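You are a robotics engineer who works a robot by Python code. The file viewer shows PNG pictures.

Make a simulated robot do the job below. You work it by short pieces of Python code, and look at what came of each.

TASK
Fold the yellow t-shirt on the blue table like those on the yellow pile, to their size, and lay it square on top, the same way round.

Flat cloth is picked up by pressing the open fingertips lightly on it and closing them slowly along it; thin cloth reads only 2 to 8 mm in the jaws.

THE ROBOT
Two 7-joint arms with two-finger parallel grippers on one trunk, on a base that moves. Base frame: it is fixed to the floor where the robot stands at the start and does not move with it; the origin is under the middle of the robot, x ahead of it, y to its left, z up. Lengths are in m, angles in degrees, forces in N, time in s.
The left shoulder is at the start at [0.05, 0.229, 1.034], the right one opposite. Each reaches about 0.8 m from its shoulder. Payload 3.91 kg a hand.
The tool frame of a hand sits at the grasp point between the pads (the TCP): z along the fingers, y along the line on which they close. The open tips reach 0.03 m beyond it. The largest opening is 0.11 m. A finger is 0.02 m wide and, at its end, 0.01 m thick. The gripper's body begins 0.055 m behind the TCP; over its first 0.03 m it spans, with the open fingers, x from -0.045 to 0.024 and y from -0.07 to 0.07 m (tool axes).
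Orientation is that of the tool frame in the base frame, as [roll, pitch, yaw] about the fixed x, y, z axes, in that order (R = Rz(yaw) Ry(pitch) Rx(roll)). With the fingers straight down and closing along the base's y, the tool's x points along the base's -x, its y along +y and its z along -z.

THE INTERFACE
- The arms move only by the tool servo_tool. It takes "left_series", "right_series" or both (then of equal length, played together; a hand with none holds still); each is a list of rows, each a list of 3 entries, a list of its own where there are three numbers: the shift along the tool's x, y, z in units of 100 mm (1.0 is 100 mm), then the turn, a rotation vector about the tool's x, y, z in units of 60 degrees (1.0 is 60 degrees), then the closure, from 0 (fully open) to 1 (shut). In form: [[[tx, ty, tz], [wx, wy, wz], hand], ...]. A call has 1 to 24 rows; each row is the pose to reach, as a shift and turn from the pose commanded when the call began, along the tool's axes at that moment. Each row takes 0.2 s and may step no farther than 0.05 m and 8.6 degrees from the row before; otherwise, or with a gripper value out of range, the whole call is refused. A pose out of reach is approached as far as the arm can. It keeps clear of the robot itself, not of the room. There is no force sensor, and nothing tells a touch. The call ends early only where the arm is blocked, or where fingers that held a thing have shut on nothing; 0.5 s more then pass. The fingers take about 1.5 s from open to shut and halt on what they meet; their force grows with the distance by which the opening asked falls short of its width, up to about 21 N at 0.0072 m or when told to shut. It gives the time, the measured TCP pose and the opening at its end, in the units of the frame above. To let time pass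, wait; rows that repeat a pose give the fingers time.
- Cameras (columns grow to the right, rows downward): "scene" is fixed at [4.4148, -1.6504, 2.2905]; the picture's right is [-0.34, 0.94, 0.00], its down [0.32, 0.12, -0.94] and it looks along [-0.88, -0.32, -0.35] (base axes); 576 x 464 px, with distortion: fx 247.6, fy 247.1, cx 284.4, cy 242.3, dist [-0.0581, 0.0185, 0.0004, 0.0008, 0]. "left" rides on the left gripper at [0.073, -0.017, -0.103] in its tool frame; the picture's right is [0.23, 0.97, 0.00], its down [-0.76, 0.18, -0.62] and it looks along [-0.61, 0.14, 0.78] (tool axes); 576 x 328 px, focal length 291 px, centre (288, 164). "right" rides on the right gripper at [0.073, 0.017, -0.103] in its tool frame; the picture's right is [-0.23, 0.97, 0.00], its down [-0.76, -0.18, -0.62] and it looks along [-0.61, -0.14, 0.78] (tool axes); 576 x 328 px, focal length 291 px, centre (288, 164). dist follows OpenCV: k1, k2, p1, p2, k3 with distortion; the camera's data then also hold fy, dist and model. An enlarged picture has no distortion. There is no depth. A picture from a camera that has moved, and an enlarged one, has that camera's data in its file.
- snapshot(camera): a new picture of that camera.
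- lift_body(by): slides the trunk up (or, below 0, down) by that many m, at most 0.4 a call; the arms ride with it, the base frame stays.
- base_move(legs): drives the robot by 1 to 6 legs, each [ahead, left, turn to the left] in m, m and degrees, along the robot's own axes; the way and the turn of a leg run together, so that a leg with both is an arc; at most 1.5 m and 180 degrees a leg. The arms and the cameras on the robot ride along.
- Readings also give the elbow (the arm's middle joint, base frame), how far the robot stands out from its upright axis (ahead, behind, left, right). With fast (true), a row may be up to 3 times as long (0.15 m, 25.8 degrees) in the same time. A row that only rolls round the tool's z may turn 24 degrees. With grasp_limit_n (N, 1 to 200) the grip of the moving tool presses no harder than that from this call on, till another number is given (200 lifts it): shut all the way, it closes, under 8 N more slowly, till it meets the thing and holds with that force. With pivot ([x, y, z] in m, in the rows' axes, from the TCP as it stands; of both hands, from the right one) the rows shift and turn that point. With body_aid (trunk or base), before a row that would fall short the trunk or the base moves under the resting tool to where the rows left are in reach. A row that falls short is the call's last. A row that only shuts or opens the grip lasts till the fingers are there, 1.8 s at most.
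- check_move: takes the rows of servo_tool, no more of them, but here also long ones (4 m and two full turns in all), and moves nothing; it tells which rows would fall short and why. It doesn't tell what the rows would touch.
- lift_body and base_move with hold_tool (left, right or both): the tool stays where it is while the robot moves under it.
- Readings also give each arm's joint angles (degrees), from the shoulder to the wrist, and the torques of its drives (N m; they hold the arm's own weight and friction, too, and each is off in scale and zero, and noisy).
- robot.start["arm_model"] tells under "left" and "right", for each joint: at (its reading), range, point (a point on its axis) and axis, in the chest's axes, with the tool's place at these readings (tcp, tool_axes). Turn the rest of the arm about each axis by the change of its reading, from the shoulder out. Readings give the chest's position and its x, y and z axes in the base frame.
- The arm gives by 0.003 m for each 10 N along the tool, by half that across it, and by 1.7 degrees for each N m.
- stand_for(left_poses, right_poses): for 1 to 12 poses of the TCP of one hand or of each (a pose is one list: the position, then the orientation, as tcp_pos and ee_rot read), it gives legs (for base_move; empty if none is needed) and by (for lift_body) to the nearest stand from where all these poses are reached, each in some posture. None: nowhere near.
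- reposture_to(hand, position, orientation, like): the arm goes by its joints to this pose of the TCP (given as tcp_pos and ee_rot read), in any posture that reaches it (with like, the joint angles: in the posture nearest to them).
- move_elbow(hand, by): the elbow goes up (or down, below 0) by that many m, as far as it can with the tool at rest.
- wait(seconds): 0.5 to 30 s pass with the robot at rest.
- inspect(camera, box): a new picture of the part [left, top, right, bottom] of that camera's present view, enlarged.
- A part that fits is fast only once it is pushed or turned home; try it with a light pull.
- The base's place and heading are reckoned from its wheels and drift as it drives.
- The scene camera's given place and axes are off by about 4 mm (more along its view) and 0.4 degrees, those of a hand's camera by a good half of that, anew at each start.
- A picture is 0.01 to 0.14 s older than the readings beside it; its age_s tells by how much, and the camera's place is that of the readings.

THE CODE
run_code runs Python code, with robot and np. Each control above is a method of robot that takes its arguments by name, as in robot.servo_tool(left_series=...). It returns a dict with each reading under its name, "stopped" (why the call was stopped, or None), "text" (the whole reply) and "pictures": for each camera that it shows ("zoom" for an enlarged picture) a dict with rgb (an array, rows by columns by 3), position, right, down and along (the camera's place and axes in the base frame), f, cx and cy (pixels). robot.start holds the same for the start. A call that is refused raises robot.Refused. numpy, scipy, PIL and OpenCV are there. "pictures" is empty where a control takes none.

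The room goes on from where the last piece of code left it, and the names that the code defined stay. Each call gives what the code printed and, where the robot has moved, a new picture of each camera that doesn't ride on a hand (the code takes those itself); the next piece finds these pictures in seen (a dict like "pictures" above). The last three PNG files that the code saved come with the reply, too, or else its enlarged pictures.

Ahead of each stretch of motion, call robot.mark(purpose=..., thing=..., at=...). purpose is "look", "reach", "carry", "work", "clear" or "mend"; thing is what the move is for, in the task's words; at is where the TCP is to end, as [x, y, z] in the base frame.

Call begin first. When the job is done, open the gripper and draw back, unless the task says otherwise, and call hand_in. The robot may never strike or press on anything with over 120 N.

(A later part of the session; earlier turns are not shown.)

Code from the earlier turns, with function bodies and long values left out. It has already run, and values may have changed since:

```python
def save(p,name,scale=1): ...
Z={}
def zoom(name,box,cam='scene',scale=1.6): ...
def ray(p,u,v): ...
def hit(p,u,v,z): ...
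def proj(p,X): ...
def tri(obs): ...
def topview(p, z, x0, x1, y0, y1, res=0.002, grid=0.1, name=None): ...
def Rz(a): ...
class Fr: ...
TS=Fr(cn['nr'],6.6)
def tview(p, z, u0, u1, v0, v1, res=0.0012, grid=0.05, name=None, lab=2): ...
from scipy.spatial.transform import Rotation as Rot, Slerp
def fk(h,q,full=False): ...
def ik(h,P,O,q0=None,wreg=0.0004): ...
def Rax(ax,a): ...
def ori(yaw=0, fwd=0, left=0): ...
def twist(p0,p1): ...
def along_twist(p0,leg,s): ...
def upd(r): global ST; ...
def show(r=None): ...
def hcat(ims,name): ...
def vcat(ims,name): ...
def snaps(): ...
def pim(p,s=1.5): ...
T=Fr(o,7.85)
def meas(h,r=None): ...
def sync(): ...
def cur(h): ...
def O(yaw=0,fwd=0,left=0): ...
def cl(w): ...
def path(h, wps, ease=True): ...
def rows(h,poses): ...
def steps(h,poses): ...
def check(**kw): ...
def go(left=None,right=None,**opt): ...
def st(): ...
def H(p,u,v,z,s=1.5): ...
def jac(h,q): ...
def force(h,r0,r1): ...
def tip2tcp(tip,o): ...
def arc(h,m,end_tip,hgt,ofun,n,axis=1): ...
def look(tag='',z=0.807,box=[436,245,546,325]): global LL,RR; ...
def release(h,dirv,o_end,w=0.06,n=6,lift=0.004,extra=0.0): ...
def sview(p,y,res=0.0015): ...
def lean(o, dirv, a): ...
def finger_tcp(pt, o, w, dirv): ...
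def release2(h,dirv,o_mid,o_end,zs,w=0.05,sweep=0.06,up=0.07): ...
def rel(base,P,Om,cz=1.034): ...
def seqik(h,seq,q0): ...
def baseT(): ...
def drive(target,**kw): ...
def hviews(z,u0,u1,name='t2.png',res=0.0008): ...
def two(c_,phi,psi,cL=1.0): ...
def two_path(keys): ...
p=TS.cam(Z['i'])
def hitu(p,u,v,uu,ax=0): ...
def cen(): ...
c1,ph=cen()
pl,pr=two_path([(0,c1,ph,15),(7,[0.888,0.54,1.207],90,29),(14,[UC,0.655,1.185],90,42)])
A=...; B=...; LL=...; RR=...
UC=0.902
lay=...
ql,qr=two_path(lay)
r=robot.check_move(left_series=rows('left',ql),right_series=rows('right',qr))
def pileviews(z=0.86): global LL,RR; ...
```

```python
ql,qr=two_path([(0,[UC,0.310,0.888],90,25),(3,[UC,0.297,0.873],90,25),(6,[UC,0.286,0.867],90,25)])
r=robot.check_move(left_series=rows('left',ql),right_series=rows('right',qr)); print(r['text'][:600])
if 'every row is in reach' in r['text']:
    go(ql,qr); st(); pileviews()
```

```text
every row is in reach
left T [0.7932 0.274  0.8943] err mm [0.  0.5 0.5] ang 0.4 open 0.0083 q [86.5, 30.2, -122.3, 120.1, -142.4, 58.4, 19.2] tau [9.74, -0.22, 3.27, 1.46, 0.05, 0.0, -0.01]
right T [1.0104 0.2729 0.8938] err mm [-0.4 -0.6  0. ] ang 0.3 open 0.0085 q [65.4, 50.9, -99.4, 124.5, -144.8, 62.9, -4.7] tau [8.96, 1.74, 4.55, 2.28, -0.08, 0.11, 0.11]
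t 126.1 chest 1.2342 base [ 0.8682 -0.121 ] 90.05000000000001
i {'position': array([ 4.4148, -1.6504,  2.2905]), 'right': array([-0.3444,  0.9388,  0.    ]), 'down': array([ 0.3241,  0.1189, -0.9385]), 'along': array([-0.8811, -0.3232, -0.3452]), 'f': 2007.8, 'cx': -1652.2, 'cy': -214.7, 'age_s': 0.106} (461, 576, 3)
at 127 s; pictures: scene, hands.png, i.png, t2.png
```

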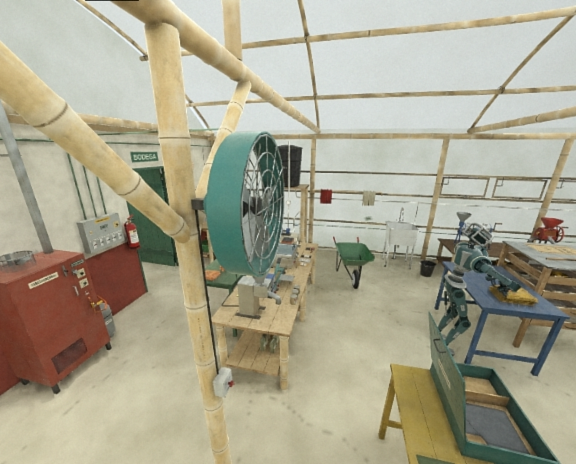

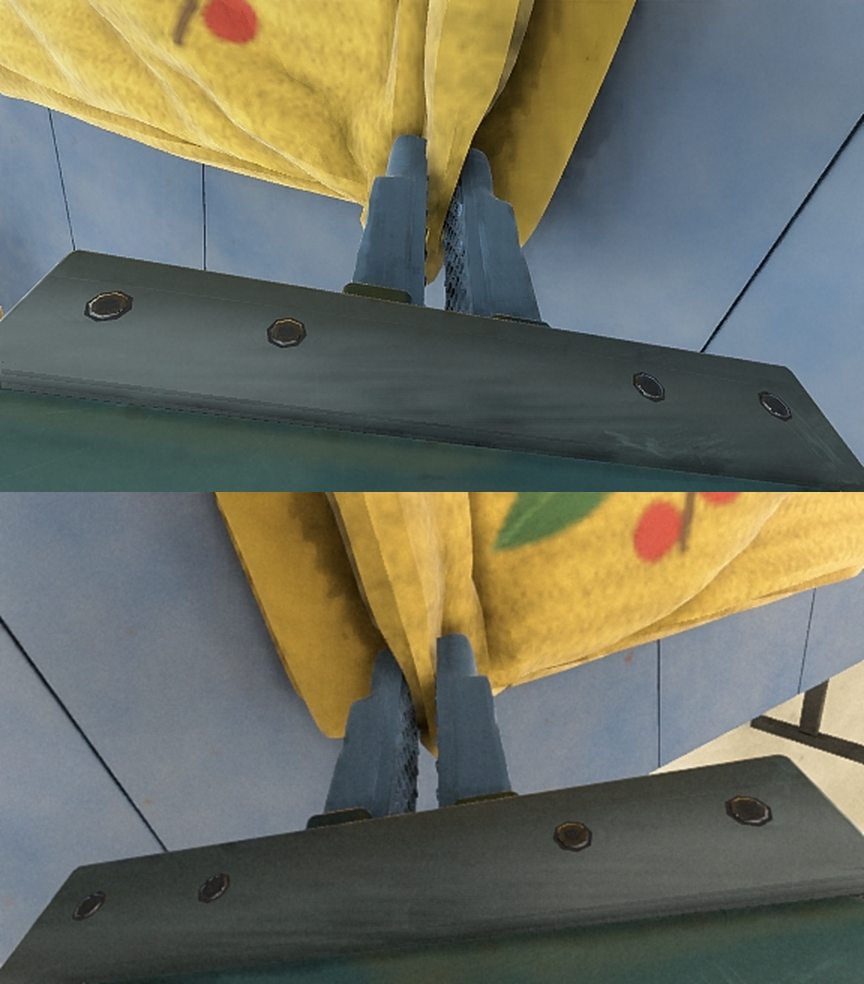

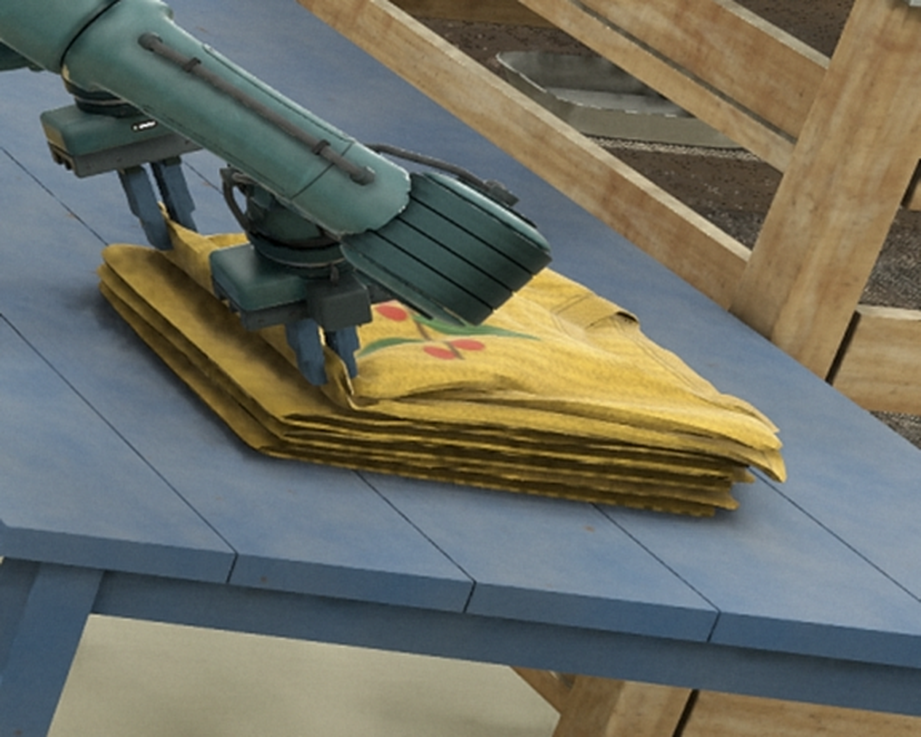

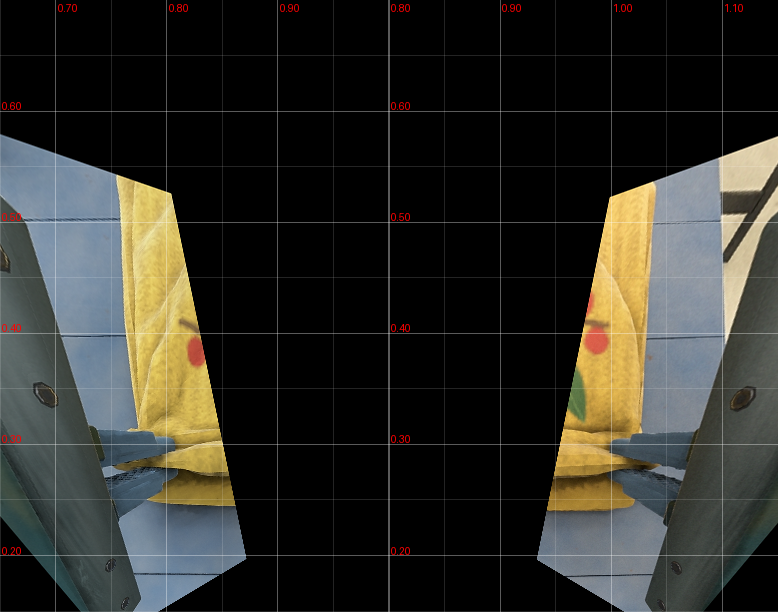

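```python
dV=np.array([0,-1.,0])
def oo(psi):
    a,b=two([0,0,0],90,psi); return a[1],b[1]
m=oo(5); e=oo(-8)
def release3(h,o_mid,o_end,zs=0.8725,w=0.05,sweep=0.04,up=0.08):
    p0,o0=cur(h); t0=p0+o0[:,2]*0.03
    sl=Slerp([0,5,10,14],Rot.from_matrix([o0,o_mid,o_end,o_end])); out=[]
    f0=t0-dV*0.004
    for k in range(1,15):
        o=sl(k).as_matrix(); ww=0.008+(w-0.008)*min(1,k/5)
        a_=np.interp(k,[0,5,10,12,14],[0,0,sweep,sweep+0.008,sweep+0.008]); z=np.interp(k,[0,4,10,11,12,13,14],[f0[2]+0.002,zs,zs,zs+0.1*up,zs+0.35*up,zs+0.7*up,zs+up])
        f=f0+dV*a_; f[2]=z
        out.append((finger_tcp(f,o,ww,dV),o,cl(ww if k>1 else 0.02)))
    return out
pl=release3('left',m[0],e[0]); pr=release3('right',m[1],e[1])
print(steps('left',pl),steps('right',pr))
print('inner tip',[np.round((p+o[:,2]*0.03+o[:,1]*np.sign(o[:,1]@dV)*((1-c_)*0.055+0.01))[1:],3) for p,o,c_ in pl])
r=robot.check_move(left_series=rows('left',pl),right_series=rows('right',pr)); print(r['text'][:600])
if 'every row is in reach' in r['text']:
    robot.mark(purpose='clear',thing='yellow t-shirt on the yellow pile',at=T.w(pl[-1][0]).tolist())
    go(pl,pr); st(); pileviews()
```

```text
(np.float64(0.028), np.float64(4.0)) (np.float64(0.028), np.float64(4.0))
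inner tip [array([0.264, 0.86 ]), array([0.257, 0.861]), array([0.248, 0.862]), array([0.239, 0.864]), array([0.23 , 0.867]), array([0.222, 0.87 ]), array([0.214, 0.873]), array([0.206, 0.875]), array([0.198, 0.878]), array([0.191, 0.881]), array([0.187, 0.889]), array([0.183, 0.909]), array([0.183, 0.937]), array([0.183, 0.961])]
every row is in reach
left T [0.7933 0.221  0.9853] err mm [ 0.1 -0.4  0.1] ang 0.1 open 0.0501 q [100.9, 33.1, -114.0, 118.2, -80.1, 61.2, -10.5] tau [11.2, -0.39, 4.82, -0.32, 0.15, -0.1, 0.0]
right T [1.0109 0.221  0.9846] err mm [ 0.1 -0.4 -0.6] ang 0.1 open 0.0504 q [80.3, 50.8, -91.3, 122.6, -89.2, 78.7, -18.4] tau [10.93, 0.19, 5.99, 1.18, 0.15, 0.0, 0.11]
t 133.7 chest 1.2313 base [ 0.8682 -0.121 ] 90.05000000000001
i {'position': array([ 4.4148, -1.6504,  2.2905]), 'right': array([-0.3444,  0.9388,  0.    ]), 'down': array([ 0.3241,  0.1189, -0.9385]), 'along': array([-0.8811, -0.3232, -0.3452]), 'f': 2007.8, 'cx': -1652.2, 'cy': -214.7, 'age_s': 0.09} (461, 576, 3)
at 134 s; pictures: scene, hands.png, i.png, t2.png
```

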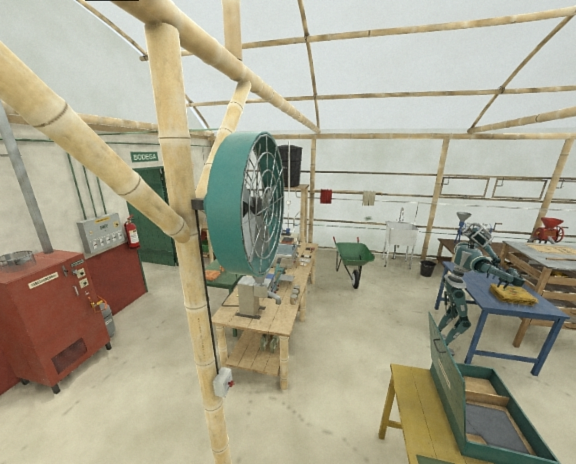

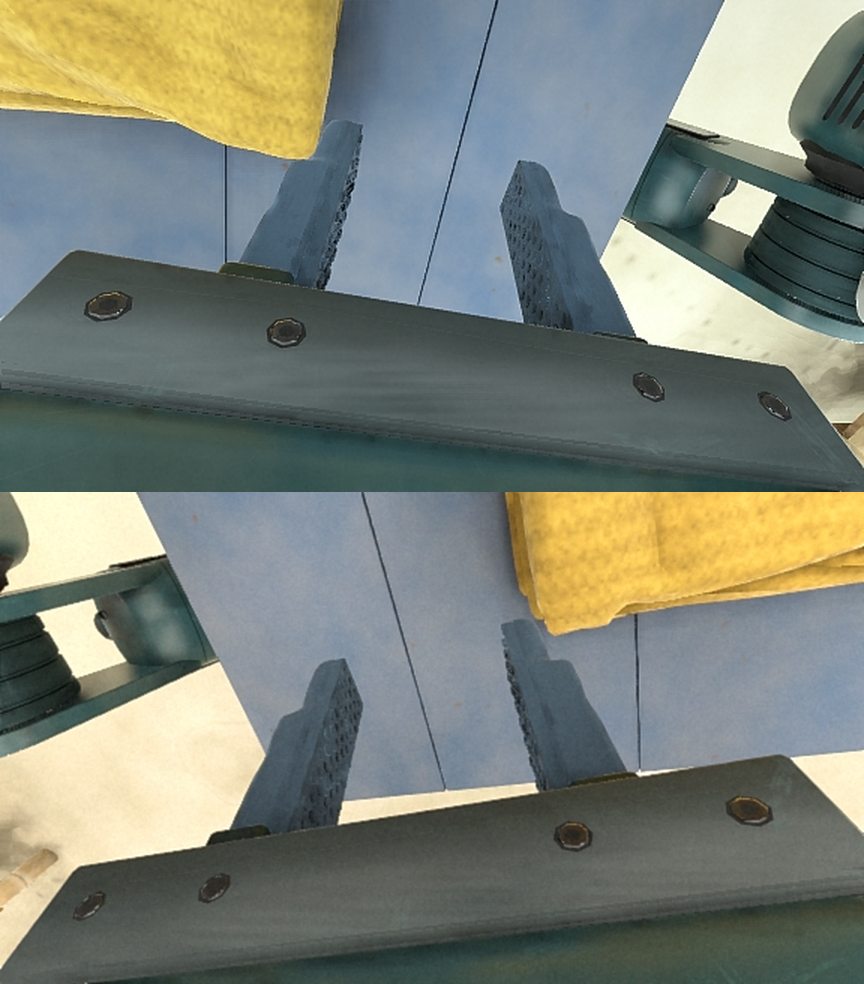

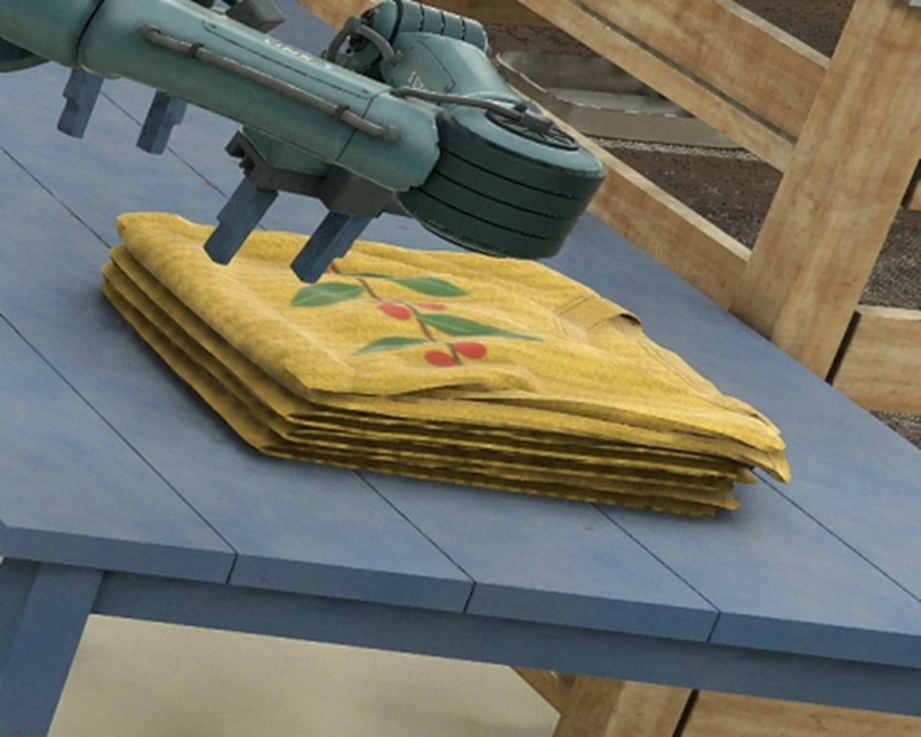

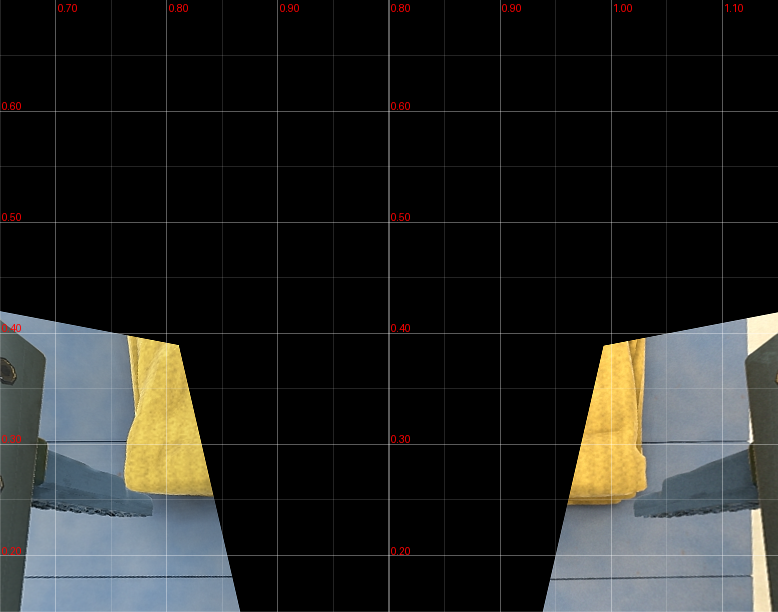

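```python
aL=lean(O(-12),[0,1,0],12); aR=lean(O(12),[0,1,0],12)
pl=path('left',[(6,[0.75,0.225,1.10],lean(O(45),[0,1,0],3),cl(0.08)),(14,[0.70,0.25,1.22],aL,0.0)])
pr=path('right',[(6,[1.04,0.225,1.10],lean(O(-45),[0,1,0],3),cl(0.08)),(14,[1.08,0.25,1.22],aR,0.0)])
print(steps('left',pl),steps('right',pr))
r=robot.check_move(left_series=rows('left',pl),right_series=rows('right',pr)); print(r['text'][:600])
if 'every row is in reach' in r['text']:
    robot.mark(purpose='clear',thing='yellow t-shirt on the yellow pile',at=T.w(pl[-1][0]).tolist())
    go(pl,pr); st()
    LL,RR=snaps(); vcat([pim(LL),pim(RR)],'hands.png'); zoom('i',[484,268,546,322])
    A=tview(T.cam(LL),0.862,0.68,1.12,0.17,0.7,res=0.0008);B=tview(T.cam(RR),0.862,0.68,1.12,0.17,0.7,res=0.0008); hcat([A,B],'t2.png')
```

```text
(np.float64(0.027), np.float64(8.03)) (np.float64(0.0261), np.float64(8.03))
every row is in reach
left T [0.7    0.2498 1.2201] err mm [ 0.  -0.2  0.1] ang 0.3 open 0.11 q [124.1, 48.1, -93.4, 120.6, -70.5, 93.6, -119.7] tau [8.3, -2.42, 4.01, -3.31, -0.32, -0.15, 0.05]
right T [1.08   0.2501 1.2204] err mm [0.  0.1 0.4] ang 0.3 open 0.11 q [109.2, 55.9, -75.9, 122.1, -75.7, 104.9, -123.5] tau [8.83, -1.6, 4.69, -1.99, -0.24, -0.05, 0.12]
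t 137.0 chest 1.2346 base [ 0.8682 -0.121 ] 90.05000000000001
i {'position': array([ 4.4148, -1.6504,  2.2905]), 'right': array([-0.3444,  0.9388,  0.    ]), 'down': array([ 0.3241,  0.1189, -0.9385]), 'along': array([-0.8811, -0.3232, -0.3452]), 'f': 2007.8, 'cx': -1652.2, 'cy': -214.7, 'age_s': 0.051} (461, 576, 3)
at 137 s; pictures: scene, hands.png, i.png, t2.png
```

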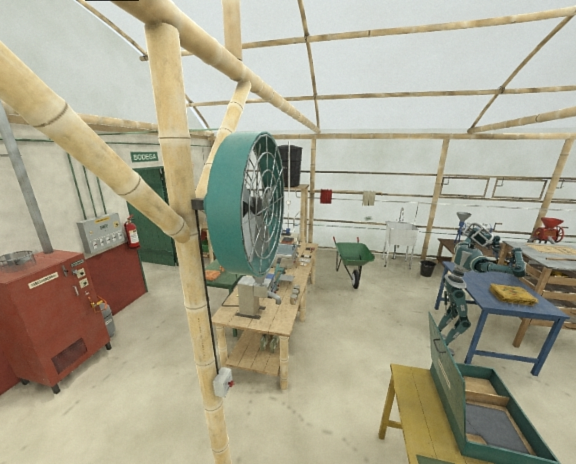

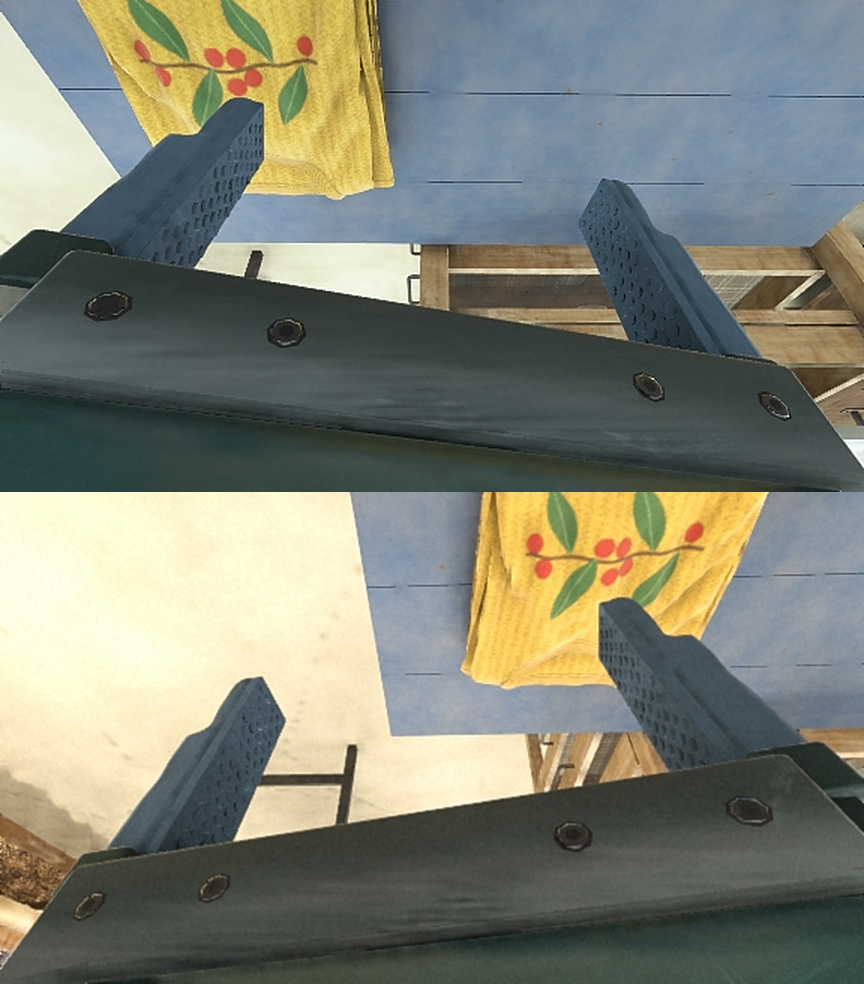

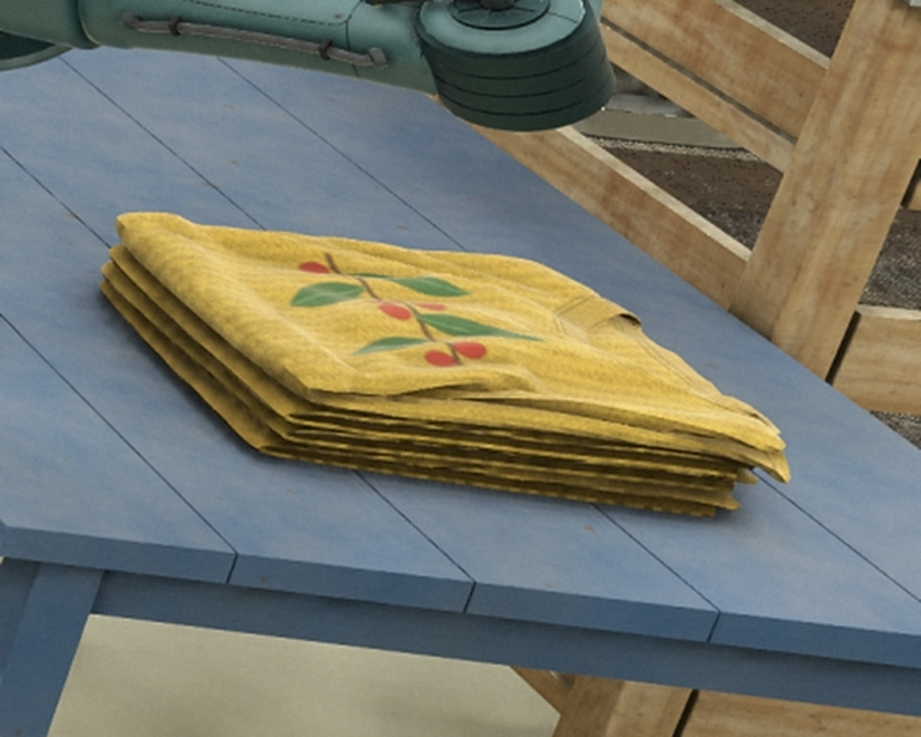

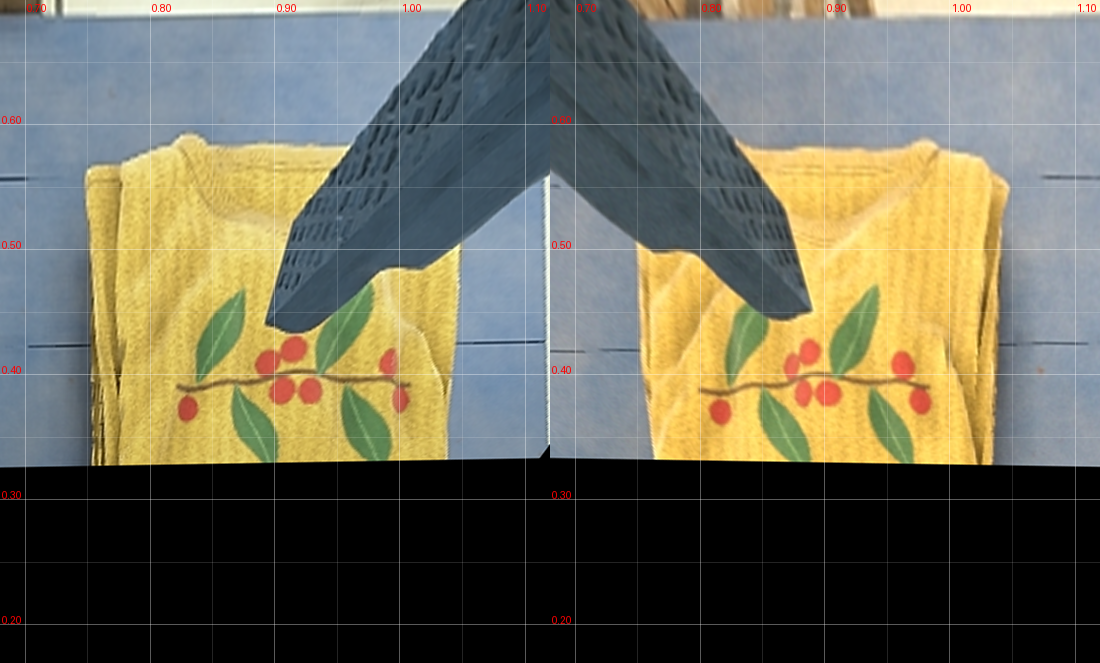

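Request:
hand_in()

```text
Handed in.
```

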